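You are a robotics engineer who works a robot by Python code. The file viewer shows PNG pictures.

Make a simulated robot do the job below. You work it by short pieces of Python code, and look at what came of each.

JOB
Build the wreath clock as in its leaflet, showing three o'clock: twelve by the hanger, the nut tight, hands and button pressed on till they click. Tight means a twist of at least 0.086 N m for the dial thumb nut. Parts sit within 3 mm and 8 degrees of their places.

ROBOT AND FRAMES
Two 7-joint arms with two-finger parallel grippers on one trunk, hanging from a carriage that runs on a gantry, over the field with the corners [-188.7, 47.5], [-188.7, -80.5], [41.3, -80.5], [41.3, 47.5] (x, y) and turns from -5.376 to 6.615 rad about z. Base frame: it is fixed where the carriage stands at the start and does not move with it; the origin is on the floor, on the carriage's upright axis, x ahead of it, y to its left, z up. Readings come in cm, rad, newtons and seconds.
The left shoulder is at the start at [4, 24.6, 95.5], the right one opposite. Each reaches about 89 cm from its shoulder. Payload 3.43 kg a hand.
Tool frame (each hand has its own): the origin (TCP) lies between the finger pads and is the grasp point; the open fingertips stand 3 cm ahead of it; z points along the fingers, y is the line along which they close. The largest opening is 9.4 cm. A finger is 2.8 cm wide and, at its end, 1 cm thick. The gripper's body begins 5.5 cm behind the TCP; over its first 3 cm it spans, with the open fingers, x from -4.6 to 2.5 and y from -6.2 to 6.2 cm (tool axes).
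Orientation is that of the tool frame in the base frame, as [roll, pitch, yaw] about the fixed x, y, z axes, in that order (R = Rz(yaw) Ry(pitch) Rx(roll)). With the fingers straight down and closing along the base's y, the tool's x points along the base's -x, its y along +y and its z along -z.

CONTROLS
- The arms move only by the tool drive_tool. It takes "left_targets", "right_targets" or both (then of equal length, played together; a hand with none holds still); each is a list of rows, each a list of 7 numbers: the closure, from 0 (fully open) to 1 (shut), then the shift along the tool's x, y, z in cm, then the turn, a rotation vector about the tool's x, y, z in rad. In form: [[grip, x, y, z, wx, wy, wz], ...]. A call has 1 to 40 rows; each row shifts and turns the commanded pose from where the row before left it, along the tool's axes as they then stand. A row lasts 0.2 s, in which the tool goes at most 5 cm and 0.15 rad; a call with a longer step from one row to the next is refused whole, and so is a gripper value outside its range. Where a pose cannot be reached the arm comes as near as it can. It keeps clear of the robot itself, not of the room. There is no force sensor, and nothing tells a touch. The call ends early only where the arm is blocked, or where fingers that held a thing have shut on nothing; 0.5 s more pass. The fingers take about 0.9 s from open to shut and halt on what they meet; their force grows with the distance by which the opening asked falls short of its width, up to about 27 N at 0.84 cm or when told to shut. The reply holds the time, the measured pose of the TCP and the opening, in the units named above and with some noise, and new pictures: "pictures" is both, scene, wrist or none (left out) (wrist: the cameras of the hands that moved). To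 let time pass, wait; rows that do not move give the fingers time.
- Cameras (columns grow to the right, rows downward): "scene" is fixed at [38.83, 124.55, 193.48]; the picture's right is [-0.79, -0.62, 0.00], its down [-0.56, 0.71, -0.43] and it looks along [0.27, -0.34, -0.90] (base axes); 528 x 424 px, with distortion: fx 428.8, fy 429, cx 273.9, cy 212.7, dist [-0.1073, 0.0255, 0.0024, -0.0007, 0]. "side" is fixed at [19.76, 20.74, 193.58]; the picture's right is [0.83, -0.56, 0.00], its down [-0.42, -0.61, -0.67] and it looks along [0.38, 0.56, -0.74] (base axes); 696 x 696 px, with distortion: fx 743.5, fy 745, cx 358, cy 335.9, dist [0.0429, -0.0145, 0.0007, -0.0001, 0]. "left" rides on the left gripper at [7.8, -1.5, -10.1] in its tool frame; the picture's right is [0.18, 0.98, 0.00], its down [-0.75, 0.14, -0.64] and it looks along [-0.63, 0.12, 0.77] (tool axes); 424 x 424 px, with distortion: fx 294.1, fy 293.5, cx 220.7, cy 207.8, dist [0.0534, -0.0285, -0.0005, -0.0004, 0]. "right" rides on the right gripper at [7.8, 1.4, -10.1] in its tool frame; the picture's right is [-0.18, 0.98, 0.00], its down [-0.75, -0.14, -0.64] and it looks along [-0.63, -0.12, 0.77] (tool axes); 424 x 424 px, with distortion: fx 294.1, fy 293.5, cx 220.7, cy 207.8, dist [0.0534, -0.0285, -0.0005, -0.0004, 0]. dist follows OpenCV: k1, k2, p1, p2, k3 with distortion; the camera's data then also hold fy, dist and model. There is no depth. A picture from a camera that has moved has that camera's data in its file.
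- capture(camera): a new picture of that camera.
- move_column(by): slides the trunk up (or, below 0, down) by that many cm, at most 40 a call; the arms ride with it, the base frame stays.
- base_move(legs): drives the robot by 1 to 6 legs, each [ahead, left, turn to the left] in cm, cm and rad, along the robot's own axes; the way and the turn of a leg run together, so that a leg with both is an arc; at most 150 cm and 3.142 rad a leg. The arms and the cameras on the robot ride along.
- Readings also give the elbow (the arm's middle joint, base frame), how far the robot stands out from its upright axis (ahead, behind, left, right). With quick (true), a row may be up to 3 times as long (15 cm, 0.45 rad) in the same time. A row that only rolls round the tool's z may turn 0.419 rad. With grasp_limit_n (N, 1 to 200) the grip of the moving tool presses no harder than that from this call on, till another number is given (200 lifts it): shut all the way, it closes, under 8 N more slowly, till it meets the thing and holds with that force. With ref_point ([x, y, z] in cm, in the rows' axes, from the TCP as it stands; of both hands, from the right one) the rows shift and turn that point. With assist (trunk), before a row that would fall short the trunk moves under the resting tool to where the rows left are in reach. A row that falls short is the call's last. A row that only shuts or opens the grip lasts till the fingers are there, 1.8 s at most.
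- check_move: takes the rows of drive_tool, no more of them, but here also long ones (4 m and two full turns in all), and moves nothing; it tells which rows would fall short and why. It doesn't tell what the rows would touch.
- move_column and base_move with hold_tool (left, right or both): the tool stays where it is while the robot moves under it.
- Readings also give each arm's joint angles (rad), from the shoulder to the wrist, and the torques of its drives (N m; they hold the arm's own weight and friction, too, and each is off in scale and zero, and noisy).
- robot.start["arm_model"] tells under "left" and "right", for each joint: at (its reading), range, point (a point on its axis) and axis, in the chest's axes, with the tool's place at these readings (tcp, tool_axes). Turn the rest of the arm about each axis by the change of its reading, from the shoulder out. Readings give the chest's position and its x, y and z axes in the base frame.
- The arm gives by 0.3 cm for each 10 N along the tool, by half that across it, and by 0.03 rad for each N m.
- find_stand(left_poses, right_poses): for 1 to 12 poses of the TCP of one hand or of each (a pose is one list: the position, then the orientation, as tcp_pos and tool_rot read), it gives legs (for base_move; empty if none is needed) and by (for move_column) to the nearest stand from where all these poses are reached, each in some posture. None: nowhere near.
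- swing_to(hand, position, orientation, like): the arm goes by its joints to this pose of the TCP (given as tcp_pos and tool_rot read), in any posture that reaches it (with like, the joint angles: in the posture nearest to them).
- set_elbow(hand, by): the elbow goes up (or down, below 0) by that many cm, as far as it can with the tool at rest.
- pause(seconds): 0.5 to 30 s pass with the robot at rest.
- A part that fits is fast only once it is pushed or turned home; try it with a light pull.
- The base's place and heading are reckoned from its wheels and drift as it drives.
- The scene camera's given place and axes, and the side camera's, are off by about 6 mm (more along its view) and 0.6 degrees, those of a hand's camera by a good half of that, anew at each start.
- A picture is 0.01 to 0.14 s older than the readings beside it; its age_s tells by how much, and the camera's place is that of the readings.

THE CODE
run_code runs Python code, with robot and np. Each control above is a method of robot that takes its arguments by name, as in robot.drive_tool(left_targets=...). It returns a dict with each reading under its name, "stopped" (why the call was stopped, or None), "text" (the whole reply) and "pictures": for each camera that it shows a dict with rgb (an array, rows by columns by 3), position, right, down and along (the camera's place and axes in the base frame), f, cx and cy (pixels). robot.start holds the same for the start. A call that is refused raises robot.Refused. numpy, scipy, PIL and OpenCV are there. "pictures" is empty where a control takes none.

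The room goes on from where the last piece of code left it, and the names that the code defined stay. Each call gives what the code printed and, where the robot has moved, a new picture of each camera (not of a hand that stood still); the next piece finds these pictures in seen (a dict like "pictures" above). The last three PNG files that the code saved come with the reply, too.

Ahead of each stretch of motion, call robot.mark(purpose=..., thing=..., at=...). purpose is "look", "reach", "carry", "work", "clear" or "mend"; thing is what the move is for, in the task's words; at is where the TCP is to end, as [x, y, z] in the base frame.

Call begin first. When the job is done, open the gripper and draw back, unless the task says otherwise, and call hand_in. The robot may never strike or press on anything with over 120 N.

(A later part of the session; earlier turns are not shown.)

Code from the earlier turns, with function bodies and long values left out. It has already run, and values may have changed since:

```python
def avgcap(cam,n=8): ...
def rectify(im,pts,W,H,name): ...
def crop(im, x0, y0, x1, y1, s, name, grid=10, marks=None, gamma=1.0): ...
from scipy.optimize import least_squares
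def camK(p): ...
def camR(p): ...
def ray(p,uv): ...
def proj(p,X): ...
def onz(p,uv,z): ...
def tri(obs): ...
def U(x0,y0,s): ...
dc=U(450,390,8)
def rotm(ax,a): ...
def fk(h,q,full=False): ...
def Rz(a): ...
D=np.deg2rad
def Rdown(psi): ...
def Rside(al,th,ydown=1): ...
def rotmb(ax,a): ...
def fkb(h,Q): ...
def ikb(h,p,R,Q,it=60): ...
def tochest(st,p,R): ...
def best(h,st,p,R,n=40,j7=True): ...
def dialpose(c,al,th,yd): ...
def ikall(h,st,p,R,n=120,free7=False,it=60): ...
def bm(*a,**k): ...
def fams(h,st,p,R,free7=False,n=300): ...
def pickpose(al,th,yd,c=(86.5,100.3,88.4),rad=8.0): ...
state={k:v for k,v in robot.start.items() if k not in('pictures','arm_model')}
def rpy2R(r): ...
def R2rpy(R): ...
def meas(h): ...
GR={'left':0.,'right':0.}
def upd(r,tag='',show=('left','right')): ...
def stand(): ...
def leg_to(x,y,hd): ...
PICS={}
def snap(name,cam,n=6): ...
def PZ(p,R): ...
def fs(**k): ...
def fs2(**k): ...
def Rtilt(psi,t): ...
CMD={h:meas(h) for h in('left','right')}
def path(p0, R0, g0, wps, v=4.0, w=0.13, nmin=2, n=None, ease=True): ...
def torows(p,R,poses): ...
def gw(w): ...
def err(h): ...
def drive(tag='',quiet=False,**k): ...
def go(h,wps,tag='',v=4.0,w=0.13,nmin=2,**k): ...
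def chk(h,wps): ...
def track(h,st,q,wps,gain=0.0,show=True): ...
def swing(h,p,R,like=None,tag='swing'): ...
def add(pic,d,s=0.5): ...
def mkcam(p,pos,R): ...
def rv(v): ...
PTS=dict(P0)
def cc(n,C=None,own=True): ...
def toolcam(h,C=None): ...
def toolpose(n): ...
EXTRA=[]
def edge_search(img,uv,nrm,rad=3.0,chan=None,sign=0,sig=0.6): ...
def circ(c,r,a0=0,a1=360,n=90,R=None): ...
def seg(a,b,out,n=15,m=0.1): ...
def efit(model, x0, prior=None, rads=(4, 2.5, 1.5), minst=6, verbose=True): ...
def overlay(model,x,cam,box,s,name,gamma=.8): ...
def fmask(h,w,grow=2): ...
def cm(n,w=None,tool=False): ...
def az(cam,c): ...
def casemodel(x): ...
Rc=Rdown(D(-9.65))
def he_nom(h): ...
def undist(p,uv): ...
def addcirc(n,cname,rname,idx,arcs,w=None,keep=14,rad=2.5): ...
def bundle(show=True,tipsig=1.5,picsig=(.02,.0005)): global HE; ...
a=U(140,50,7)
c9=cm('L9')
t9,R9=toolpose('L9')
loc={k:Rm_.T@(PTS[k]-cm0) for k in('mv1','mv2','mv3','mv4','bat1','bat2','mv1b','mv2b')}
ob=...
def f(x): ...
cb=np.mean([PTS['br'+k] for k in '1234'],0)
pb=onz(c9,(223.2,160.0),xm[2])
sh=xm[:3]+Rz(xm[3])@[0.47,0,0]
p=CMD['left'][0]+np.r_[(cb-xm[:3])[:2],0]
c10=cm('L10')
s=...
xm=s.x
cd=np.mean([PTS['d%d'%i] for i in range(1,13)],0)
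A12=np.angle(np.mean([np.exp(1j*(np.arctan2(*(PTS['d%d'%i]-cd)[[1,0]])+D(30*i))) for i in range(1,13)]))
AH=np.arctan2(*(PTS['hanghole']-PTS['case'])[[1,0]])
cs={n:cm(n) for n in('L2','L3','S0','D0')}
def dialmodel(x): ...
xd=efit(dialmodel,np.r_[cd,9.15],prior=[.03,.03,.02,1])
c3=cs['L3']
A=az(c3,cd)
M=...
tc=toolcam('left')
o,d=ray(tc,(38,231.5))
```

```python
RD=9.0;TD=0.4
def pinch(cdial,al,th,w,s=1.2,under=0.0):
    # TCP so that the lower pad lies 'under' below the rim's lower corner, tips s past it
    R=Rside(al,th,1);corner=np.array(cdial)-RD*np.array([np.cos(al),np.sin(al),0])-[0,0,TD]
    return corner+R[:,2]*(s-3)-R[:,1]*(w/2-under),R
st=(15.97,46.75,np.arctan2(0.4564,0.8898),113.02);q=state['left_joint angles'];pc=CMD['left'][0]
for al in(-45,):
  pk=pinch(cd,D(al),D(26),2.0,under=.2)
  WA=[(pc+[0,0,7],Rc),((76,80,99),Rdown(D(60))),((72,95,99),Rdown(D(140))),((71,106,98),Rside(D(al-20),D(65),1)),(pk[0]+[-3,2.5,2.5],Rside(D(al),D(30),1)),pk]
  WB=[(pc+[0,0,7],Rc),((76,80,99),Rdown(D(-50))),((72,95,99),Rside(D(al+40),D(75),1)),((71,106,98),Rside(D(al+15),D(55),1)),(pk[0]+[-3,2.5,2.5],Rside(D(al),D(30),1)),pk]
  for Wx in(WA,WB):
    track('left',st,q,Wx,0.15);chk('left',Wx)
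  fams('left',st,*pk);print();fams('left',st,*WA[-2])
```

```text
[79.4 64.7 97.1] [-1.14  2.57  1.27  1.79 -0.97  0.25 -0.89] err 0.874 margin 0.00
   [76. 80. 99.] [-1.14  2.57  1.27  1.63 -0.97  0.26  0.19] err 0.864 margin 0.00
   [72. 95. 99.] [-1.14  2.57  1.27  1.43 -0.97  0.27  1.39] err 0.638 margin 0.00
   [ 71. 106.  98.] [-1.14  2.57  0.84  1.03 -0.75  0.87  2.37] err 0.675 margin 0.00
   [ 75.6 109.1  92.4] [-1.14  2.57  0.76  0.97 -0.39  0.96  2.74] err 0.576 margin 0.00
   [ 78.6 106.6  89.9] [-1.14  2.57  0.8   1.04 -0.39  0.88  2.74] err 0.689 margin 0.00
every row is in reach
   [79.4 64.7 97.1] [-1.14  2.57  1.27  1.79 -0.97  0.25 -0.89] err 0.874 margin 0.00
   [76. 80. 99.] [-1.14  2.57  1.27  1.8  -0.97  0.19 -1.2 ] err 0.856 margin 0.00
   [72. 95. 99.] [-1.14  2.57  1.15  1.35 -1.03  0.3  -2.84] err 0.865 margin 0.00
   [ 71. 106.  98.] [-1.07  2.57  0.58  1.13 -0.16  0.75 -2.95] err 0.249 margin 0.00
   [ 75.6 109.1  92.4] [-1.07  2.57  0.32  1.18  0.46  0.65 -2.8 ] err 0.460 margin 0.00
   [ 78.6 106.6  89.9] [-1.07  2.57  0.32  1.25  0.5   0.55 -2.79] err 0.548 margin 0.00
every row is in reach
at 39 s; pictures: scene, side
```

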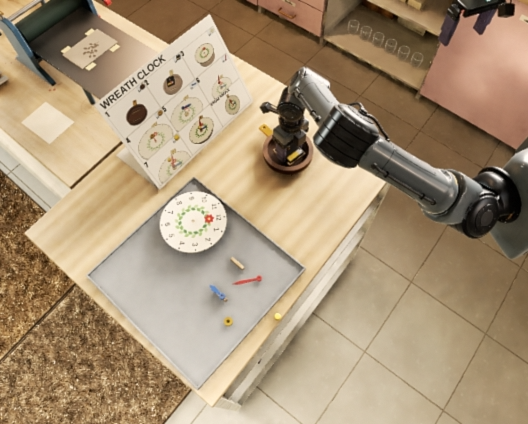

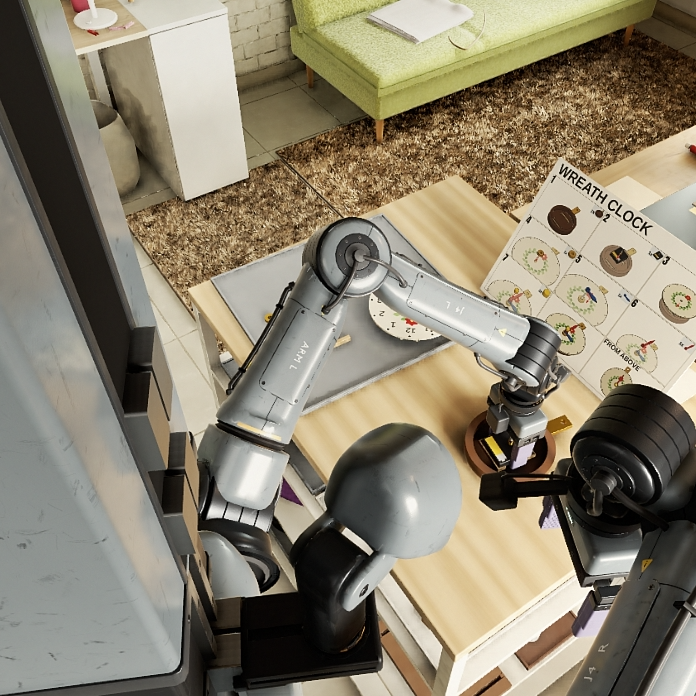

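```python
def stand():
    ax=state['chest axes'][0];c=state['chest position'];return (c[0],c[1],float(np.arctan2(ax[1],ax[0])),c[2])
st=stand();print(st)
def held(c,al,th,s=1.2):
    R=Rside(al,th,1);return np.array(c)-R[:,2]*(RD-s+3),R
cs_=np.array([79.8,64.7,0])
qs=[]
for Wx in(WA,WB):
    q1,_=track('left',st,q,Wx,0.15);qs.append(q1);print()
fams('left',st,*pk)
WC=[held((85.3,99.8,90.5),D(-45),D(13)),held((84,97,95),D(-38),D(10)),held((82,84,96),D(-5),D(10))]
q2,_=track('left',st,qs[0],WC,0.15)
for mid in[held((81,76,96),D(20),D(10)),held((82,82,96),D(35),D(10)),held((80,70,96),D(10),D(10))]:
    print('mid');q3,_=track('left',st,q2,[mid],0.15)
    for hd in np.linspace(st[2],-1.85,8)[1:]:
        s2=(st[0],st[1],hd,st[3]);q3,e=track('left',s2,q3,[mid],0.15,show=False);print('   hd %.2f'%hd,q3.round(2),round(e,3))
    track('left',s2,q3,[held(cs_+[0,0,95],D(78.7),D(9)),held(cs_+[0,0,89.7],D(78.7),D(9)),pinch(cs_+[0,0,88.8],D(78.7),D(22),1)],0.15)
```

```text
(15.92, 46.74, -0.47406809141911793, 113.08)
   [79.4 64.7 97.1] [-0.58  2.34  0.34  1.69 -1.1   0.57 -0.65] err 0.000 margin 0.23
   [76. 80. 99.] [-0.13  2.22 -0.15  1.74 -1.15  0.58  0.25] err 0.000 margin 0.24
   [72. 95. 99.] [ 0.16  2.24 -0.63  1.63 -1.1   0.63  1.29] err 0.000 margin 0.32
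   [ 71. 106.  98.] [ 0.39  2.07 -0.99  1.15 -1.02  1.06  2.01] err 0.000 margin 0.33
   [ 75.6 109.1  92.4] [ 1.51  1.88 -1.77  0.84 -0.85  1.16  2.2 ] err 0.000 margin 0.46
   [ 78.6 106.6  89.9] [ 1.81  1.85 -2.02  0.85 -0.75  1.13  2.26] err 0.000 margin 0.55

   [79.4 64.7 97.1] [-0.58  2.34  0.34  1.69 -1.1   0.57 -0.65] err 0.000 margin 0.23
   [76. 80. 99.] [-0.14  2.25 -0.18  1.75 -1.09  0.6  -1.65] err 0.000 margin 0.24
   [72. 95. 99.] [ 0.49  2.27 -0.85  1.82 -0.9   0.43 -2.72] err 0.000 margin 0.28
   [ 71. 106.  98.] [ 0.4   2.33 -1.43  1.56  0.15  0.78 -2.98] err 0.000 margin 0.01
   [ 75.6 109.1  92.4] [ 1.21  1.84 -2.14  0.83  0.88  1.16 -2.71] err 0.000 margin 0.03
   [ 78.6 106.6  89.9] [ 1.48  1.78 -2.34  0.83  0.8   1.12 -2.79] err 0.000 margin 0.21

      [ 1.71  1.87 -2.    0.91 -0.56  1.14  2.42] 0.56 [ 40. 100. 111.]
      [-0.89  1.41  0.81  0.54 -1.21  1.13  1.83] 0.26 [ 45.  97. 109.]
      [-0.86  1.42 -0.09  0.52  1.22  1.13 -2.39] 0.25 [ 44.  98. 107.]
      [ 1.49  1.78 -2.36  0.82  0.82  1.12 -2.77] 0.2 [ 42.  99. 111.]
      [ 0.17  1.48 -0.39  0.3  -1.33  1.3   1.67] 0.14 [ 49.  95. 109.]
   [ 77.9 107.2  92.9] [ 1.97  1.91 -2.08  0.81 -0.69  1.27  2.29] err 0.000 margin 0.49
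   [ 75.6 103.5  96.9] [ 2.06  2.2  -1.81  1.27 -0.82  0.88  2.36] err 0.000 margin 0.36
   [71.4 84.9 97.9] [ 1.87  2.55 -2.06  2.38 -0.02 -0.32  2.77] err 0.000 margin 0.00
mid
   [71.  72.4 97.9] [ 1.53  1.74 -2.26  2.51  1.37 -1.19  2.19] err 0.196 margin 0.00
   hd -0.67 [ 1.4   2.01 -2.26  2.51  1.37 -1.08  2.28] 0.217
   hd -0.87 [ 1.58  2.38 -2.49  2.51  1.37 -0.87  2.2 ] 0.212
   hd -1.06 [ 1.13  2.53 -2.51  2.51  1.37 -0.77  2.64] 0.214
   hd -1.26 [ 0.78  2.55 -2.56  2.51  1.45 -0.89  2.97] 0.206
   hd -1.46 [ 0.74  2.57 -2.56  2.51  1.45 -1.13  2.98] 0.352
   hd -1.65 [ 0.66  2.57 -2.56  2.51  1.47 -1.5   3.  ] 0.565
   hd -1.85 [ 0.68  2.57 -2.56  2.51  1.47 -1.8   3.  ] 0.804
   [77.7 54.2 96.7] [ 0.93  2.57 -2.57  2.24  1.47 -1.94  3.  ] err 0.566 margin 0.00
   [77.7 54.2 91.4] [ 1.2   2.57 -2.57  2.06  1.47 -1.94  3.  ] err 0.561 margin 0.00
   [77.7 54.4 89.5] [ 1.24  2.57 -2.57  2.12  1.47 -1.94  3.  ] err 0.544 margin 0.00
mid
   [73.3 75.9 97.9] [ 2.09  1.99 -2.52  2.45  1.   -1.34  2.27] err 0.288 margin 0.02
   hd -0.67 [ 0.12  2.05 -1.02  2.49  1.11 -1.79  2.99] 0.162
   hd -0.87 [-0.01  2.12 -1.15  2.5   1.25 -1.89  2.99] 0.319
   hd -1.06 [ 0.09  2.15 -1.43  2.51  1.25 -1.94  2.99] 0.491
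   hd -1.26 [ 0.19  2.31 -1.77  2.51  1.25 -1.94  2.99] 0.616
   hd -1.46 [ 0.33  2.45 -2.16  2.51  1.25 -1.79  2.99] 0.718
   hd -1.65 [ 0.67  2.57 -2.38  2.51  1.45 -1.9   2.99] 0.615
   hd -1.85 [ 0.66  2.57 -2.46  2.5   1.45 -2.    2.99] 0.849
   [77.7 54.2 96.7] [ 0.95  2.57 -2.57  2.22  1.47 -2.    2.99] err 0.509 margin 0.00
   [77.7 54.2 91.4] [ 1.21  2.57 -2.57  2.05  1.47 -2.    2.99] err 0.502 margin 0.00
   [77.7 54.4 89.5] [ 1.24  2.57 -2.57  2.1   1.47 -2.    2.99] err 0.479 margin 0.00
mid
   [69.5 68.2 97.9] [ 1.16  1.76 -1.98  2.5   1.1  -1.    2.48] err 0.235 margin 0.01
   hd -0.67 [ 1.54  1.93 -2.49  2.5   1.43 -0.88  2.2 ] 0.246
   hd -0.87 [ 1.42  2.24 -2.56  2.5   1.43 -0.67  2.31] 0.27
   hd -1.06 [ 1.1   2.48 -2.56  2.5   1.43 -0.57  2.61] 0.262
   hd -1.26 [ 0.76  2.56 -2.56  2.5   1.39 -0.68  3.  ] 0.28
   hd -1.46 [ 0.73  2.56 -2.56  2.5   1.4  -1.02  3.  ] 0.405
   hd -1.65 [ 0.71  2.57 -2.56  2.51  1.41 -1.35  3.  ] 0.587
   hd -1.85 [ 0.69  2.57 -2.56  2.51  1.47 -1.66  3.  ] 0.788
   [77.7 54.2 96.7] [ 0.92  2.57 -2.57  2.27  1.47 -1.84  3.  ] err 0.666 margin 0.00
   [77.7 54.2 91.4] [ 1.18  2.57 -2.57  2.08  1.47 -1.84  3.  ] err 0.662 margin 0.00
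   [77.7 54.4 89.5] [ 1.23  2.57 -2.57  2.14  1.47 -1.84  3.  ] err 0.654 margin 0.00
at 39 s; pictures: none, as the robot has not moved
```

```python
def pinch(cdial,al,th,w,s=1.2,under=0.0,yd=1):
    R=Rside(al,th,yd);corner=np.array(cdial)-RD*np.array([np.cos(al),np.sin(al),0])-[0,0,TD]
    return corner+R[:,2]*(s-3)-yd*R[:,1]*(w/2-under),R
def held(c,al,th,s=1.2,yd=1):
    R=Rside(al,th,yd);return np.array(c)-R[:,2]*(RD-s+3),R
O=np.array([16,46.75,0])
def ride(p,R,dh): return O+Rz(dh)@(np.array(p)-O),Rz(dh)@R
for al,h1,h2,z in[(-10,1.3,0.85,113),(-20,1.5,0.9,113),(-20,1.5,0.9,119),(-20,1.7,0.9,119)]:
    s1=(16,46.75,h1,z);s2=(16,46.75,h2,z);pk=pinch(cd,D(al),D(27),2,under=.2)
    print('==',al,h1,h2,z);fams('right',s1,*pk)
    Q,m,P=ikall('right',s1,*pk,n=300);sel=Q[:,5]<-0.5
    if not sel.any(): continue
    q1=Q[sel][0]
    q1,_=track('right',s1,q1,[held(cd+[-.3,.1,1.7],D(al),D(13)),held(cd+[-4,-3,8],D(al+25),D(10))],0.15)
    q2,_=track('right',s2,q1,[held(cs_+[3,-4,97],D(20),D(10)),held(cs_+[0,0,96],D(70),D(10)),held(cs_+[0,0,94],D(al+123.7),D(9)),held(cs_+[0,0,89.7],D(al+123.7),D(9)),pinch(cs_+[0,0,88.8],D(al+123.7),D(22),1)],0.15)
```

```text
== -10 1.3 0.85 113
      [ 1.26  0.31 -0.88  0.58 -1.21 -1.77  1.2 ] 0.24 [ 57.  73. 105.]
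      [ 1.17  0.34 -1.36  0.7   1.08 -1.82 -0.76] 0.18 [ 57.  71. 101.]
      [ 1.32 -0.24  1.02  0.5   1.28  0.52 -1.86] 0.16 [ 44.  77. 106.]
      [ 1.1   0.49 -1.06  1.    0.01 -1.85  0.14] 0.16 [ 61.  68. 100.]
      [ 1.66 -0.33  2.47  0.92 -0.6   0.82  2.82] 0.07 [ 41.  78. 113.]
   [ 75.2 101.3  93. ] [ 1.25  0.32 -1.01  0.65 -1.12 -1.92  1.15] err 0.000 margin 0.09
   [71.6 93.6 98.7] [ 0.92  0.82 -0.88  1.78 -0.79 -1.94  0.61] err 0.000 margin 0.00
   [72.8 57.1 98.9] [ 0.55  1.22 -0.66  2.49 -0.99 -1.68  0.81] err 0.031 margin 0.03
   [76.2 54.7 97.9] [ 1.99  0.82 -2.57  2.49 -1.37 -1.87  1.93] err 0.550 margin 0.00
   [84.1 54.9 95.7] [ 1.95  0.59 -2.57  2.49 -1.37 -1.91  1.93] err 1.243 margin 0.00
   [84.1 54.9 91.4] [ 1.9   0.59 -2.57  2.49 -1.37 -1.91  1.93] err 1.242 margin 0.00
   [84.  55.1 89.5] [ 1.83  0.59 -2.57  2.5  -1.37 -1.91  1.93] err 1.248 margin 0.00
== -20 1.5 0.9 113
      [ 1.41 -0.09  1.43  0.65  1.14  0.86 -1.98] 0.31 [ 43.  83. 108.]
      [ 1.58 -0.22  2.03  1.    0.12  1.01 -2.83] 0.17 [ 39.  83. 112.]
      [ 1.32  0.42 -0.77  0.3  -1.38 -1.83  1.45] 0.09 [ 55.  79. 107.]
      [ 1.31  0.11  2.52  0.11 -1.38  1.14  2.09] 0.05 [ 49.  80. 102.]
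      [ 1.02  0.67 -0.9   1.01  0.   -1.98  0.21] 0.02 [ 62.  72. 100.]
   [ 75.6 103.   93. ] [ 1.34  0.37 -0.89  0.26 -1.33 -1.97  1.44] err 0.000 margin 0.04
   [71.2 95.4 98.7] [ 1.13  0.66 -0.9   0.99 -1.16 -1.97  1.07] err 0.396 margin 0.04
   [72.8 57.1 98.9] [ 0.56  1.32 -0.73  2.49 -0.88 -1.69  0.81] err 0.065 margin 0.02
   [76.2 54.7 97.9] [ 2.02  0.88 -2.57  2.49 -1.23 -1.8   1.72] err 0.602 margin 0.00
   [82.3 54.3 95.7] [ 1.91  0.71 -2.57  2.49 -1.23 -1.93  1.72] err 1.134 margin 0.00
   [82.3 54.3 91.4] [ 1.85  0.71 -2.57  2.49 -1.23 -1.93  1.72] err 1.132 margin 0.00
   [82.3 54.5 89.5] [ 1.87  0.66 -2.57  2.49 -1.23 -1.73  1.72] err 1.126 margin 0.00
== -20 1.5 0.9 119
      [ 1.36 -0.01  1.59  0.5   1.04  0.98 -1.94] 0.39 [ 46.  82. 112.]
      [ 1.07  0.36 -1.14  0.38  1.12 -1.73 -0.69] 0.28 [ 52.  78. 104.]
      [ 1.17  0.46 -0.8   0.45 -1.08 -1.77  1.24] 0.23 [ 56.  78. 109.]
      [ 0.97  0.61 -0.91  0.88 -0.02 -1.89  0.31] 0.12 [ 60.  73. 104.]
      [ 1.49 -0.07  2.44  0.75 -0.68  1.    2.88] 0.12 [ 43.  83. 114.]
   [ 75.6 103.   93. ] [ 1.23  0.4  -1.01  0.35 -1.05 -1.85  1.27] err 0.000 margin 0.15
   [71.2 95.4 98.7] [ 0.85  1.08 -1.07  1.75 -0.27 -1.94  0.47] err 0.235 margin 0.07
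   [72.8 57.1 98.9] [ 1.05  1.31 -1.43  2.45 -1.01 -1.78  1.17] err 0.000 margin 0.06
   [76.2 54.7 97.9] [ 1.75  0.99 -2.41  2.49 -1.45 -1.94  1.91] err 0.551 margin 0.00
   [82.3 54.3 95.7] [ 1.75  0.83 -2.41  2.51 -1.45 -1.94  1.91] err 1.111 margin 0.00
   [82.3 54.3 91.4] [ 1.67  0.8  -2.41  2.44 -1.45 -1.94  1.91] err 1.121 margin 0.01
   [82.3 54.5 89.5] [ 1.56  0.77 -2.41  2.37 -1.45 -1.94  1.91] err 1.123 margin 0.01
== -20 1.7 0.9 119
      [ 1.22 -0.02  1.38  0.96  1.06  0.62 -2.04] 0.38 [ 38.  86. 108.]
      [ 1.52 -0.06  2.09  1.17  0.04  0.85 -2.81] 0.19 [ 36.  88. 116.]
      [ 0.64  0.89 -0.59  1.17 -0.   -1.98  0.3 ] 0.03 [ 63.  73. 102.]
   [ 75.6 103.   93. ] [ 0.82  0.91 -0.91  1.07 -0.1  -2.    0.43] err 0.058 margin 0.00
   [71.2 95.4 98.7] [ 0.3   1.39 -0.68  1.91  0.11 -2.    0.3 ] err 0.102 margin 0.00
   [72.8 57.1 98.9] [ 0.69  1.27 -1.02  2.45 -1.17 -1.79  1.2 ] err 0.000 margin 0.01
   [76.2 54.7 97.9] [ 1.78  0.96 -2.45  2.49 -1.43 -1.94  1.91] err 0.549 margin 0.02
   [82.3 54.3 95.7] [ 1.78  0.8  -2.45  2.51 -1.43 -1.94  1.91] err 1.108 margin 0.00
   [82.3 54.3 91.4] [ 1.69  0.77 -2.45  2.43 -1.43 -1.94  1.91] err 1.117 margin 0.02
   [82.3 54.5 89.5] [ 1.59  0.74 -2.45  2.36 -1.43 -1.94  1.91] err 1.118 margin 0.04
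at 39 s; pictures: none, as the robot has not moved
```

```python
res=[]
for x in(16,8,0):
  for y in(20,10,0,-10):
    for hd in(-0.9,-0.47,0,0.4):
      for z in(113,125):
        s2=(x,y,hd,z);Q,m,P=ikall('left',s2,*held(cs_+[0,0,91],D(76),D(9)),n=60,free7=True,it=40)
        sel=Q[:,5]<-0.5
        if sel.any(): res.append((round(float(m[sel][0]),2),s2,Q[sel][0].round(2)))
res.sort(key=lambda r:-r[0])
for r_ in res[:30]:print(r_)
```

```text
(0.76, (0, -10, -0.47, 113), array([ 1.17,  1.27, -1.43,  0.81, -0.55, -1.24, -2.34]))
(0.71, (8, -10, -0.47, 125), array([ 0.72,  1.3 , -1.24,  0.98, -0.64, -1.29, -1.97]))
(0.68, (8, -10, 0, 113), array([ 1.11,  0.66, -1.24,  0.72,  0.58, -1.28,  2.76]))
(0.67, (16, -10, 0, 125), array([ 1.24,  0.78, -1.76,  0.9 , -0.75, -1.33, -1.91]))
(0.65, (0, 0, -0.47, 125), array([ 0.67,  0.94, -0.96,  0.7 ,  0.56, -1.36,  3.03]))
(0.63, (0, -10, -0.9, 113), array([ 1.28,  1.81, -1.93,  0.91, -0.82, -0.96, -1.8 ]))
(0.6, (8, -10, -0.47, 113), array([ 0.27,  1.48, -0.49,  1.23, -0.84, -1.41, -2.07]))
(0.59, (16, -10, 0.4, 113), array([ 1.31,  0.26, -1.56,  0.62,  0.04, -1.27, -2.98]))
(0.59, (8, 0, 0, 125), array([ 1.07,  0.49, -1.49,  0.62,  0.22, -1.41, -2.93]))
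(0.58, (0, -10, -0.9, 125), array([-0.46,  1.01,  0.42,  0.62,  0.48, -0.99,  3.02]))
(0.55, (16, -10, -0.47, 125), array([-0.38,  1.4 , -0.14,  1.34, -0.71, -1.45, -1.89]))
(0.55, (0, 0, -0.9, 125), array([-0.6 ,  1.36,  0.04,  0.89, -0.91, -1.21, -1.67]))
(0.53, (16, 0, 0.4, 113), array([ 1.38,  0.18, -1.6 ,  0.76, -0.65, -1.47, -2.33]))
(0.52, (8, -10, -0.9, 125), array([ 0.4 ,  1.57, -1.75,  0.99, -0.94, -0.69, -1.01]))
(0.51, (8, -10, -0.9, 113), array([-0.08,  1.91, -1.34,  1.29, -0.95, -0.6 , -0.94]))
(0.49, (0, 10, -0.47, 125), array([ 1.05,  0.85, -1.31,  0.67, -0.97, -1.51, -1.81]))
(0.49, (0, 0, -0.47, 113), array([ 1.07,  1.2 , -1.16,  0.99, -0.84, -1.52, -2.15]))
(0.48, (16, -10, 0, 113), array([ 1.25,  1.  , -1.42,  1.23, -0.69, -1.52, -2.28]))
(0.47, (16, -10, -0.9, 113), array([ 0.2 ,  2.02, -1.62,  1.58, -0.99, -0.77, -0.83]))
(0.47, (16, -10, -0.9, 125), array([-0.32,  1.67, -1.25,  1.31, -0.99, -0.72, -0.66]))
(0.47, (8, 10, 0, 125), array([ 1.18,  0.31, -1.53,  0.57, -0.68, -1.54, -2.11]))
(0.43, (8, 0, 0, 113), array([ 1.29,  0.66, -1.42,  0.94, -0.6 , -1.58, -2.39]))
(0.42, (8, 0, -0.47, 125), array([ 0.39,  1.14, -0.95,  1.13,  0.94, -1.59,  2.84]))
(0.37, (16, 0, 0, 125), array([ 1.09,  0.71, -1.42,  1.04, -0.94, -1.64, -1.86]))
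(0.37, (0, 10, -0.9, 125), array([-0.53,  1.14,  0.05,  1.16,  0.76, -1.64,  3.01]))
(0.36, (16, 0, -0.9, 113), array([ 2.47,  0.99,  2.15,  1.82, -1.1 , -0.52, -0.32]))
(0.36, (8, 20, 0, 125), array([ 1.05,  0.1 , -1.61,  0.45,  0.73, -1.64,  2.93]))
(0.36, (8, 0, -0.9, 113), array([ 1.91,  2.21, -1.94,  1.54, -1.09, -1.61, -1.95]))
(0.32, (16, 10, 0.4, 113), array([ 1.33,  0.04, -1.45,  0.79, -0.83, -1.69, -2.2 ]))
(0.32, (0, -10, -0.47, 125), array([ 0.8 ,  0.95, -1.09,  0.36,  0.09, -1.07, -2.81]))
at 39 s; pictures: none, as the robot has not moved
```

```python
print('cabinet',onz(cc('S0'),(423,97),0),onz(cc('S0'),(527,163),0),onz(cc('R0'),(78,135),0),onz(cc('R0'),(8,2),0))
st=stand();q=state['left_joint angles'];al=-46
for yd in(1,-1):
    pk=pinch(cd,D(al),D(27),2.0,under=.2,yd=yd)
    if yd==1: Wx=[(pc+[0,0,7],Rc),((76,80,99),Rdown(D(-50))),((72,95,99),Rside(D(al+40),D(75),1)),((71,106,98),Rside(D(al+15),D(55),1))]
    else: Wx=[(pc+[0,0,7],Rc),((76,82,99),Rside(D(-80),D(85),-1)),((73,97,99),Rside(D(-60),D(70),-1)),((72.5,107,97),Rside(D(al),D(50),-1))]
    Wx+=[(pk[0]+[-3,2.5,2.5],Rside(D(al),D(30),yd)),pk,held(cd+[-.3,.3,1.7],D(al),D(13),yd=yd),held(cd+[-2,0,7.5],D(al+12),D(10),yd=yd)]
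    print('yd',yd);q1,_=track('left',st,q,Wx,0.15);chk('left',Wx)
    for bx,by in((8,-9),(5,-3)):
        s2=(bx,by,st[2],st[3]);print(' base',bx,by)
        track('left',s2,q1,[held((77,52,96.3),D(10),D(10),yd=yd),held((78.5,60,96),D(50),D(10),yd=yd),held(cs_+[0,0,94],D(al+123.7),D(9),yd=yd),held(cs_+[0,0,89.7],D(al+123.7),D(9),yd=yd),pinch(cs_+[0,0,88.8],D(al+123.7),D(22),1,yd=yd)],0.15)
```

```text
cabinet [ 73.187 -65.984   0.   ] [  3.764 -62.221   0.   ] [ 78.89  -64.998   0.   ] [ 30.735 -64.087  -0.   ]
yd 1
   [79.4 64.7 97.1] [-0.58  2.34  0.34  1.69 -1.1   0.57 -0.65] err 0.000 margin 0.23
   [76. 80. 99.] [-0.14  2.25 -0.18  1.75 -1.09  0.6  -1.65] err 0.000 margin 0.24
   [72. 95. 99.] [ 0.49  2.27 -0.86  1.82 -0.9   0.44 -2.74] err 0.000 margin 0.26
   [ 71. 106.  98.] [ 0.39  2.32 -1.43  1.55  0.17  0.79 -2.99] err 0.000 margin 0.01
   [ 75.7 109.2  92.5] [ 1.27  1.83 -2.16  0.8   0.84  1.21 -2.74] err 0.000 margin 0.03
   [ 78.7 106.7  90. ] [ 1.49  1.77 -2.34  0.81  0.77  1.15 -2.81] err 0.000 margin 0.19
   [ 78.2 107.2  93. ] [ 1.95  1.88 -2.47  0.79  0.62  1.31 -2.92] err 0.000 margin 0.08
   [ 75.  105.3  98.2] [ 1.11  2.03 -2.03  1.25  0.99  0.76 -2.7 ] err 0.000 margin 0.16
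every row is in reach
 base 8 -9
   [66.5 50.2 98.2] [ 0.51  2.21 -1.75  1.87  0.89 -0.36 -2.78] err 0.000 margin 0.21
   [71.7 51.9 97.9] [ 0.75  2.01 -1.33  1.86 -0.27 -1.13 -2.28] err 0.000 margin 0.24
   [77.5 54.3 95.7] [ 1.23  1.45 -1.41  1.16 -1.2  -1.38 -1.76] err 0.000 margin 0.26
   [77.5 54.3 91.4] [ 1.14  1.41 -1.43  1.11 -1.11 -1.34 -1.74] err 0.000 margin 0.28
   [77.6 54.5 89.5] [ 1.14  1.43 -1.36  1.08 -1.16 -1.13 -1.78] err 0.000 margin 0.31
 base 5 -3
   [66.5 50.2 98.2] [ 0.46  2.18 -1.58  1.98  0.81 -0.5  -2.83] err 0.000 margin 0.16
   [71.7 51.9 97.9] [ 0.9   1.86 -1.28  1.86 -0.54 -1.26 -2.21] err 0.000 margin 0.18
   [77.5 54.3 95.7] [ 1.21  1.27 -1.28  1.03 -1.43 -1.47 -1.61] err 0.000 margin 0.01
   [77.5 54.3 91.4] [ 1.09  1.25 -1.25  1.01 -1.27 -1.46 -1.68] err 0.000 margin 0.07
   [77.6 54.5 89.5] [ 1.04  1.28 -1.11  1.01 -1.28 -1.28 -1.75] err 0.000 margin 0.19
yd -1
   [79.4 64.7 97.1] [-0.58  2.34  0.34  1.69 -1.1   0.57 -0.65] err 0.000 margin 0.23
   [76. 82. 99.] [-0.03  2.17 -0.25  1.71 -1.12  0.62 -0.7 ] err 0.000 margin 0.25
   [73. 97. 99.] [ 0.47  2.15 -0.86  1.51 -0.98  0.79 -0.74] err 0.000 margin 0.36
   [ 72.5 107.   97. ] [ 0.91  2.07 -1.31  1.22 -0.81  0.97 -0.73] err 0.000 margin 0.42
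   [ 75.7 109.2  92.5] [ 1.41  1.9  -1.78  0.9  -0.58  1.21 -0.74] err 0.000 margin 0.51
   [ 78.7 106.7  90. ] [ 1.66  1.85 -1.99  0.89 -0.52  1.17 -0.7 ] err 0.000 margin 0.57
   [ 78.2 107.2  93. ] [ 1.92  1.91 -2.11  0.84 -0.46  1.3  -0.67] err 0.000 margin 0.45
   [ 75.  105.3  98.2] [ 1.91  2.24 -1.79  1.34 -0.58  0.88 -0.59] err 0.000 margin 0.33
every row is in reach
 base 8 -9
   [66.5 50.2 98.2] [ 2.01  2.52 -1.88  1.91 -0.22 -0.16 -0.33] err 0.000 margin 0.04
   [71.7 51.9 97.9] [ 1.94  2.11 -2.13  1.85  0.29 -1.12 -0.21] err 0.000 margin 0.05
   [77.5 54.3 95.7] [ 2.44  1.76 -2.56  1.42 -0.4  -1.51  0.55] err 0.062 margin 0.01
   [77.5 54.3 91.4] [ 2.31  1.79 -2.56  1.46 -0.2  -1.48  0.48] err 0.120 margin 0.01
   [77.6 54.5 89.5] [ 2.66  2.   -2.56  1.45 -0.2  -1.43  0.16] err 0.128 margin 0.01
 base 5 -3
   [66.5 50.2 98.2] [ 2.03  2.45 -1.98  2.01 -0.13 -0.34 -0.32] err 0.000 margin 0.10
   [71.7 51.9 97.9] [ 1.94  1.95 -2.21  1.87  0.36 -1.29 -0.17] err 0.000 margin 0.14
   [77.5 54.3 95.7] [ 2.43  1.78 -2.56  1.57 -0.17 -1.59  0.34] err 0.181 margin 0.00
   [77.5 54.3 91.4] [ 2.43  1.82 -2.56  1.57 -0.3  -1.55  0.47] err 0.234 margin 0.00
   [77.6 54.5 89.5] [ 2.43  1.84 -2.56  1.53 -0.48 -1.39  0.67] err 0.268 margin 0.00
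at 39 s; pictures: scene, side
```

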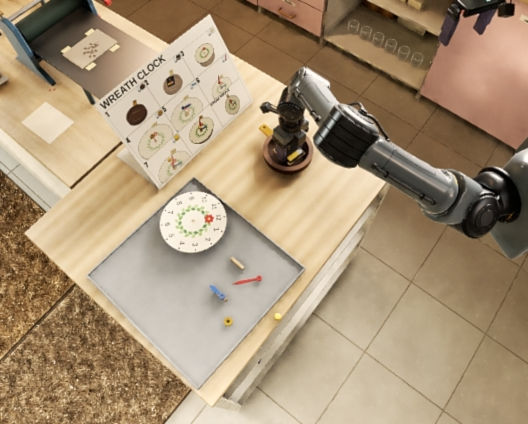

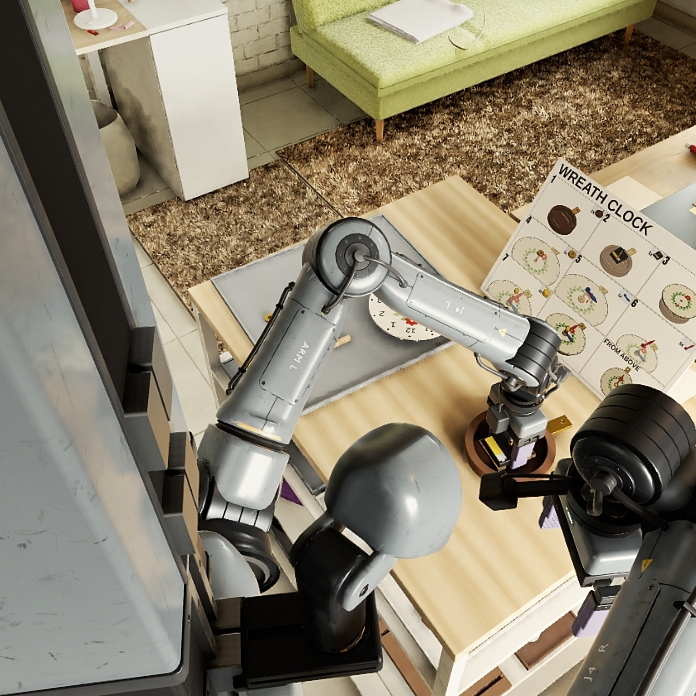

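```python
def back(s2,p,R):
    pc_,Rc_=tochest(s2,p,R);return Rz(st[2])@pc_+[st[0],st[1],st[3]],Rz(st[2])@Rc_
def fwd(s2,p,R):
    pc_,Rc_=tochest(st,p,R);return Rz(s2[2])@pc_+[s2[0],s2[1],s2[3]],Rz(s2[2])@Rc_
for yd in(1,-1):
    pk=pinch(cd,D(al),D(27),2.0,under=.2,yd=yd)
    if yd==1: Wx=[(pc+[0,0,7],Rc),((76,80,99),Rdown(D(-50))),((72,95,99),Rside(D(al+40),D(75),1)),((71,106,98),Rside(D(al+15),D(55),1))]
    else: Wx=[(pc+[0,0,7],Rc),((76,82,99),Rside(D(-80),D(85),-1)),((73,97,99),Rside(D(-60),D(70),-1)),((72.5,107,97),Rside(D(al),D(50),-1))]
    Wx+=[(pk[0]+[-3,2.5,2.5],Rside(D(al),D(30),yd)),pk,held(cd+[-.3,.3,1.7],D(al),D(13),yd=yd),held(cd+[-1,0,7.5],D(al+8),D(10),yd=yd)]
    for bx,by,hd in((8,-9,-.474),(3,-9,-.474),(10,-9,-.2),(10,-5,0),(14,-9,0),(8,-12,-.7)):
        s2=(bx,by,hd,st[3])
        W2=[held((77,55,96.3),D(15),D(10),yd=yd),held((78.5,60,96),D(50),D(10),yd=yd),held(cs_+[0,0,94],D(al+123.7),D(9),yd=yd),held(cs_+[0,0,89.7],D(al+123.7),D(9),yd=yd),pinch(cs_+[0,0,88.8],D(al+123.7),D(22),1,yd=yd)]
        Wall=Wx+[back(s2,*w) for w in W2];qq,e=track('left',st,q,Wall,0.15,show=False)
        print(yd,bx,by,hd,qq.round(2),round(e,3),end=' ');chk('left',Wall)
```

```text
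1 8 -9 -0.474 [ 1.16  1.43 -1.39  1.08 -1.16 -1.13 -1.77] 0.0 every row is in reach
1 3 -9 -0.474 [ 0.96  1.3  -1.05  0.87 -0.84 -1.19 -2.2 ] 0.0 every row is in reach
1 10 -9 -0.2 [ 0.88  1.09 -0.84  1.11 -0.57 -1.44 -2.56] 0.0 every row is in reach
1 10 -5 0 [-1.13  2.49  0.48  1.29 -1.12 -0.53 -1.25] 0.342 left hand would fall short: row 11, 12, 13 (row 11: joint 1, 2 at its end (1 is at the shoulder); short by 3.9 cm and 0.279 rad; another posture of the arm reaches the last pose; with assist the robot looks for a place from which the rows are in reach)
1 14 -9 0 [-1.15  2.54  0.35  1.24 -1.1  -0.46 -1.17] 0.223 left hand would fall short: row 11, 12, 13 (row 11: joint 1, 2 at its end (1 is at the shoulder); short by 2.3 cm and 0.175 rad; another posture of the arm reaches the last pose; with assist the robot looks for a place from which the rows are in reach)
1 8 -12 -0.7 [ 1.47  1.8  -1.85  1.15 -0.98 -1.   -1.84] 0.0 every row is in reach
-1 8 -9 -0.474 [ 1.95  1.3  -2.51  1.1  -1.21 -0.85  1.7 ] 0.128 left hand would fall short: row 11, 12, 13 (row 11: joint 3 at its end (1 is at the shoulder); short by 0.9 cm and 0.07 rad; another posture of the arm reaches the last pose; with assist the robot looks for a place from which the rows are in reach)
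-1 3 -9 -0.474 [ 1.54  1.21 -1.97  0.76 -1.06 -0.87  1.37] 0.0 left hand would fall short: row 11 (row 11: joint 3 at its end (1 is at the shoulder); short by 2.9 cm and 0.209 rad; another posture of the arm reaches the last pose; with assist the robot looks for a place from which the rows are in reach)
-1 10 -9 -0.2 [ 1.3   1.04 -1.41  0.95 -1.08 -1.23  1.2 ] 0.0 every row is in reach
-1 10 -5 0 [ 1.17  0.74 -1.15  0.93 -0.57 -1.46  0.6 ] 0.0 every row is in reach
-1 14 -9 0 [ 1.12  0.88 -1.11  1.06 -0.72 -1.44  0.73] 0.0 every row is in reach
-1 8 -12 -0.7 [ 2.05  1.99 -2.09  1.22 -0.69 -1.24  0.76] 0.0 every row is in reach
at 39 s; pictures: scene, side
```

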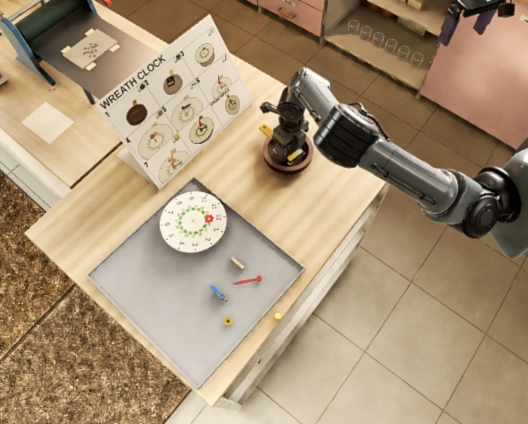

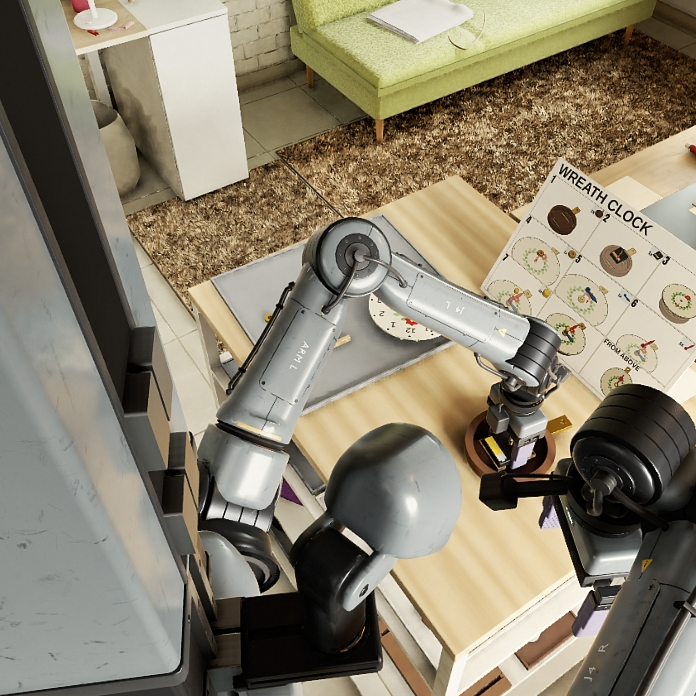

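```python
robot.mark(purpose='clear',thing='clock movement',at=[float(v) for v in pc+[0,0,6.5]])
ps=[(pc,Rc,gw(6.8))]+path(pc,Rc,gw(6.8),[(pc+[0,0,6.5],Rc,gw(6.8))],v=2.5)
r=drive('release mv',left=ps)
snap('L11','left');crop(PICS['L11']['rgb'],130,10,340,200,6,'a.png',gamma=.7)
```

```text
release mv t 40.9 stopped: None
   left [79.4, 64.73, 96.74] [-3.139, 0.0, -0.171] w 6.82 q [-0.552, 2.389, 0.251, 1.71, -1.002, 0.599, -0.607] tau [16.01, 10.53, 8.13, -4.46, -0.35, -0.2, -0.13]
   err left [-0.012  0.02   0.14 ] [ 0.003 -0.    -0.003]
at 41 s; pictures: scene, left, side, a.png
```

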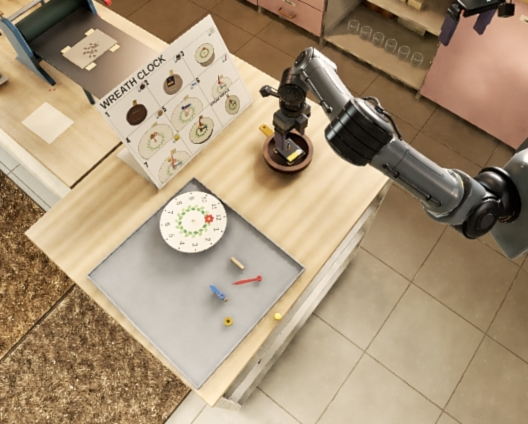

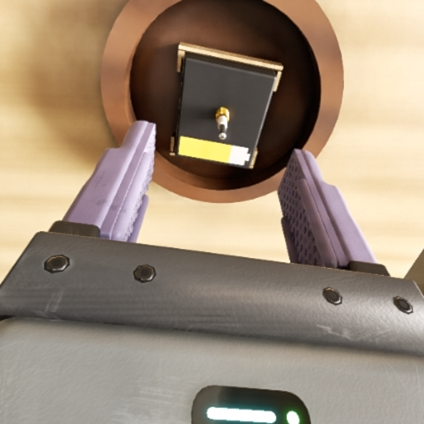

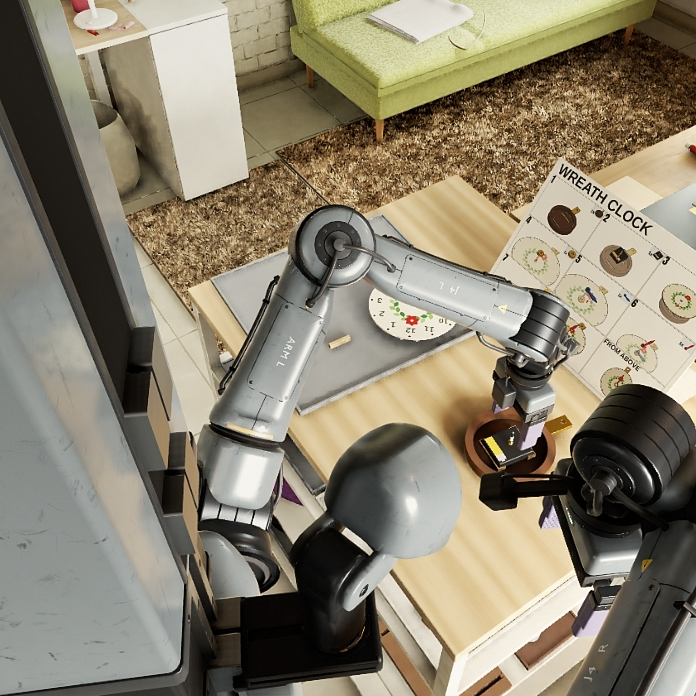

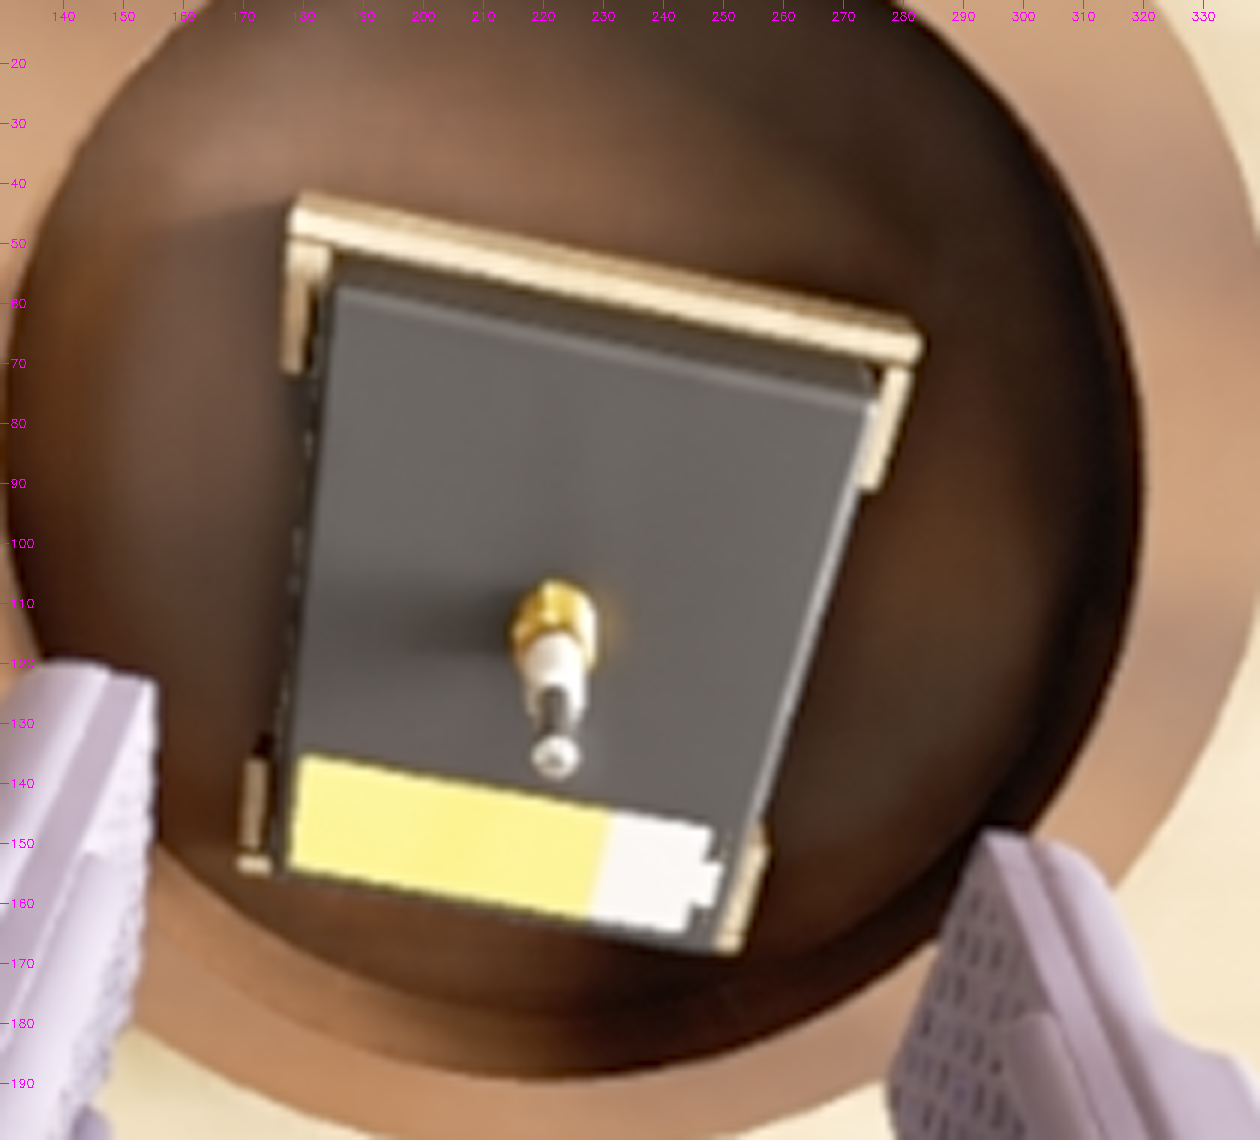

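```python
a=U(130,10,6)
add('L11',{'br1':a(290,205),'br2':a(926,338),'br3':a(739,955),'br4':a(236,868),'pin':a(556,755)},0.4)
add('L10',{'pin':(223.6,210.8)},0.4)
A=az(cc('L11'),PTS['case']);addcirc('L11','case','caseR',0,[(A+40,A+320,{})]);addcirc('L11','case','caseR',1,[(A-100,A+100,{}),(A+100,A+260,{'sign':1})])
al=-46;pk=pinch(cd,D(al),D(27),2.0,under=.2);ua=np.array([np.cos(D(al)),np.sin(D(al)),0])
g2=gw(2.0)
Wx=[((76,80,100),Rdown(D(-50)),gw(5)),((72,95,100),Rside(D(al+40),D(75),1),g2),((71,106,98),Rside(D(al+15),D(55),1),g2),(pk[0]-3.5*ua+[0,0,1.8],Rside(D(al),D(28),1),g2)]
ps=path(*CMD['left'],GR['left'],Wx,v=3.2,w=0.1);print(len(ps))
t=robot.check_move(left_targets=torows(*CMD['left'],ps))['text'];print(t)
if t.startswith('every'):
    robot.mark(purpose='reach',thing='dial',at=[float(v) for v in pk[0]])
    r=drive('to dial',left=ps);print(state['left_elbow'])
    snap('L12','left');snap('S12','scene');snap('D12','side');crop(PICS['L12']['rgb'],0,0,424,290,3,'a.png',grid=20,gamma=.8)
```

```text
27
every row is in reach
to dial t 46.8 stopped: None
   left [76.26, 109.34, 91.78] [-2.058, -0.001, -2.371] w 1.93 q [1.379, 1.854, -2.155, 0.843, 0.611, 1.236, -2.936] tau [0.55, 5.06, 8.32, -3.39, 0.59, -0.38, -0.04]
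   err left [-0.019  0.106  0.02 ] [-0.002 -0.     0.003]
[39.69, 99.59, 112.34]
at 47 s; pictures: scene, left, side, a.png
```

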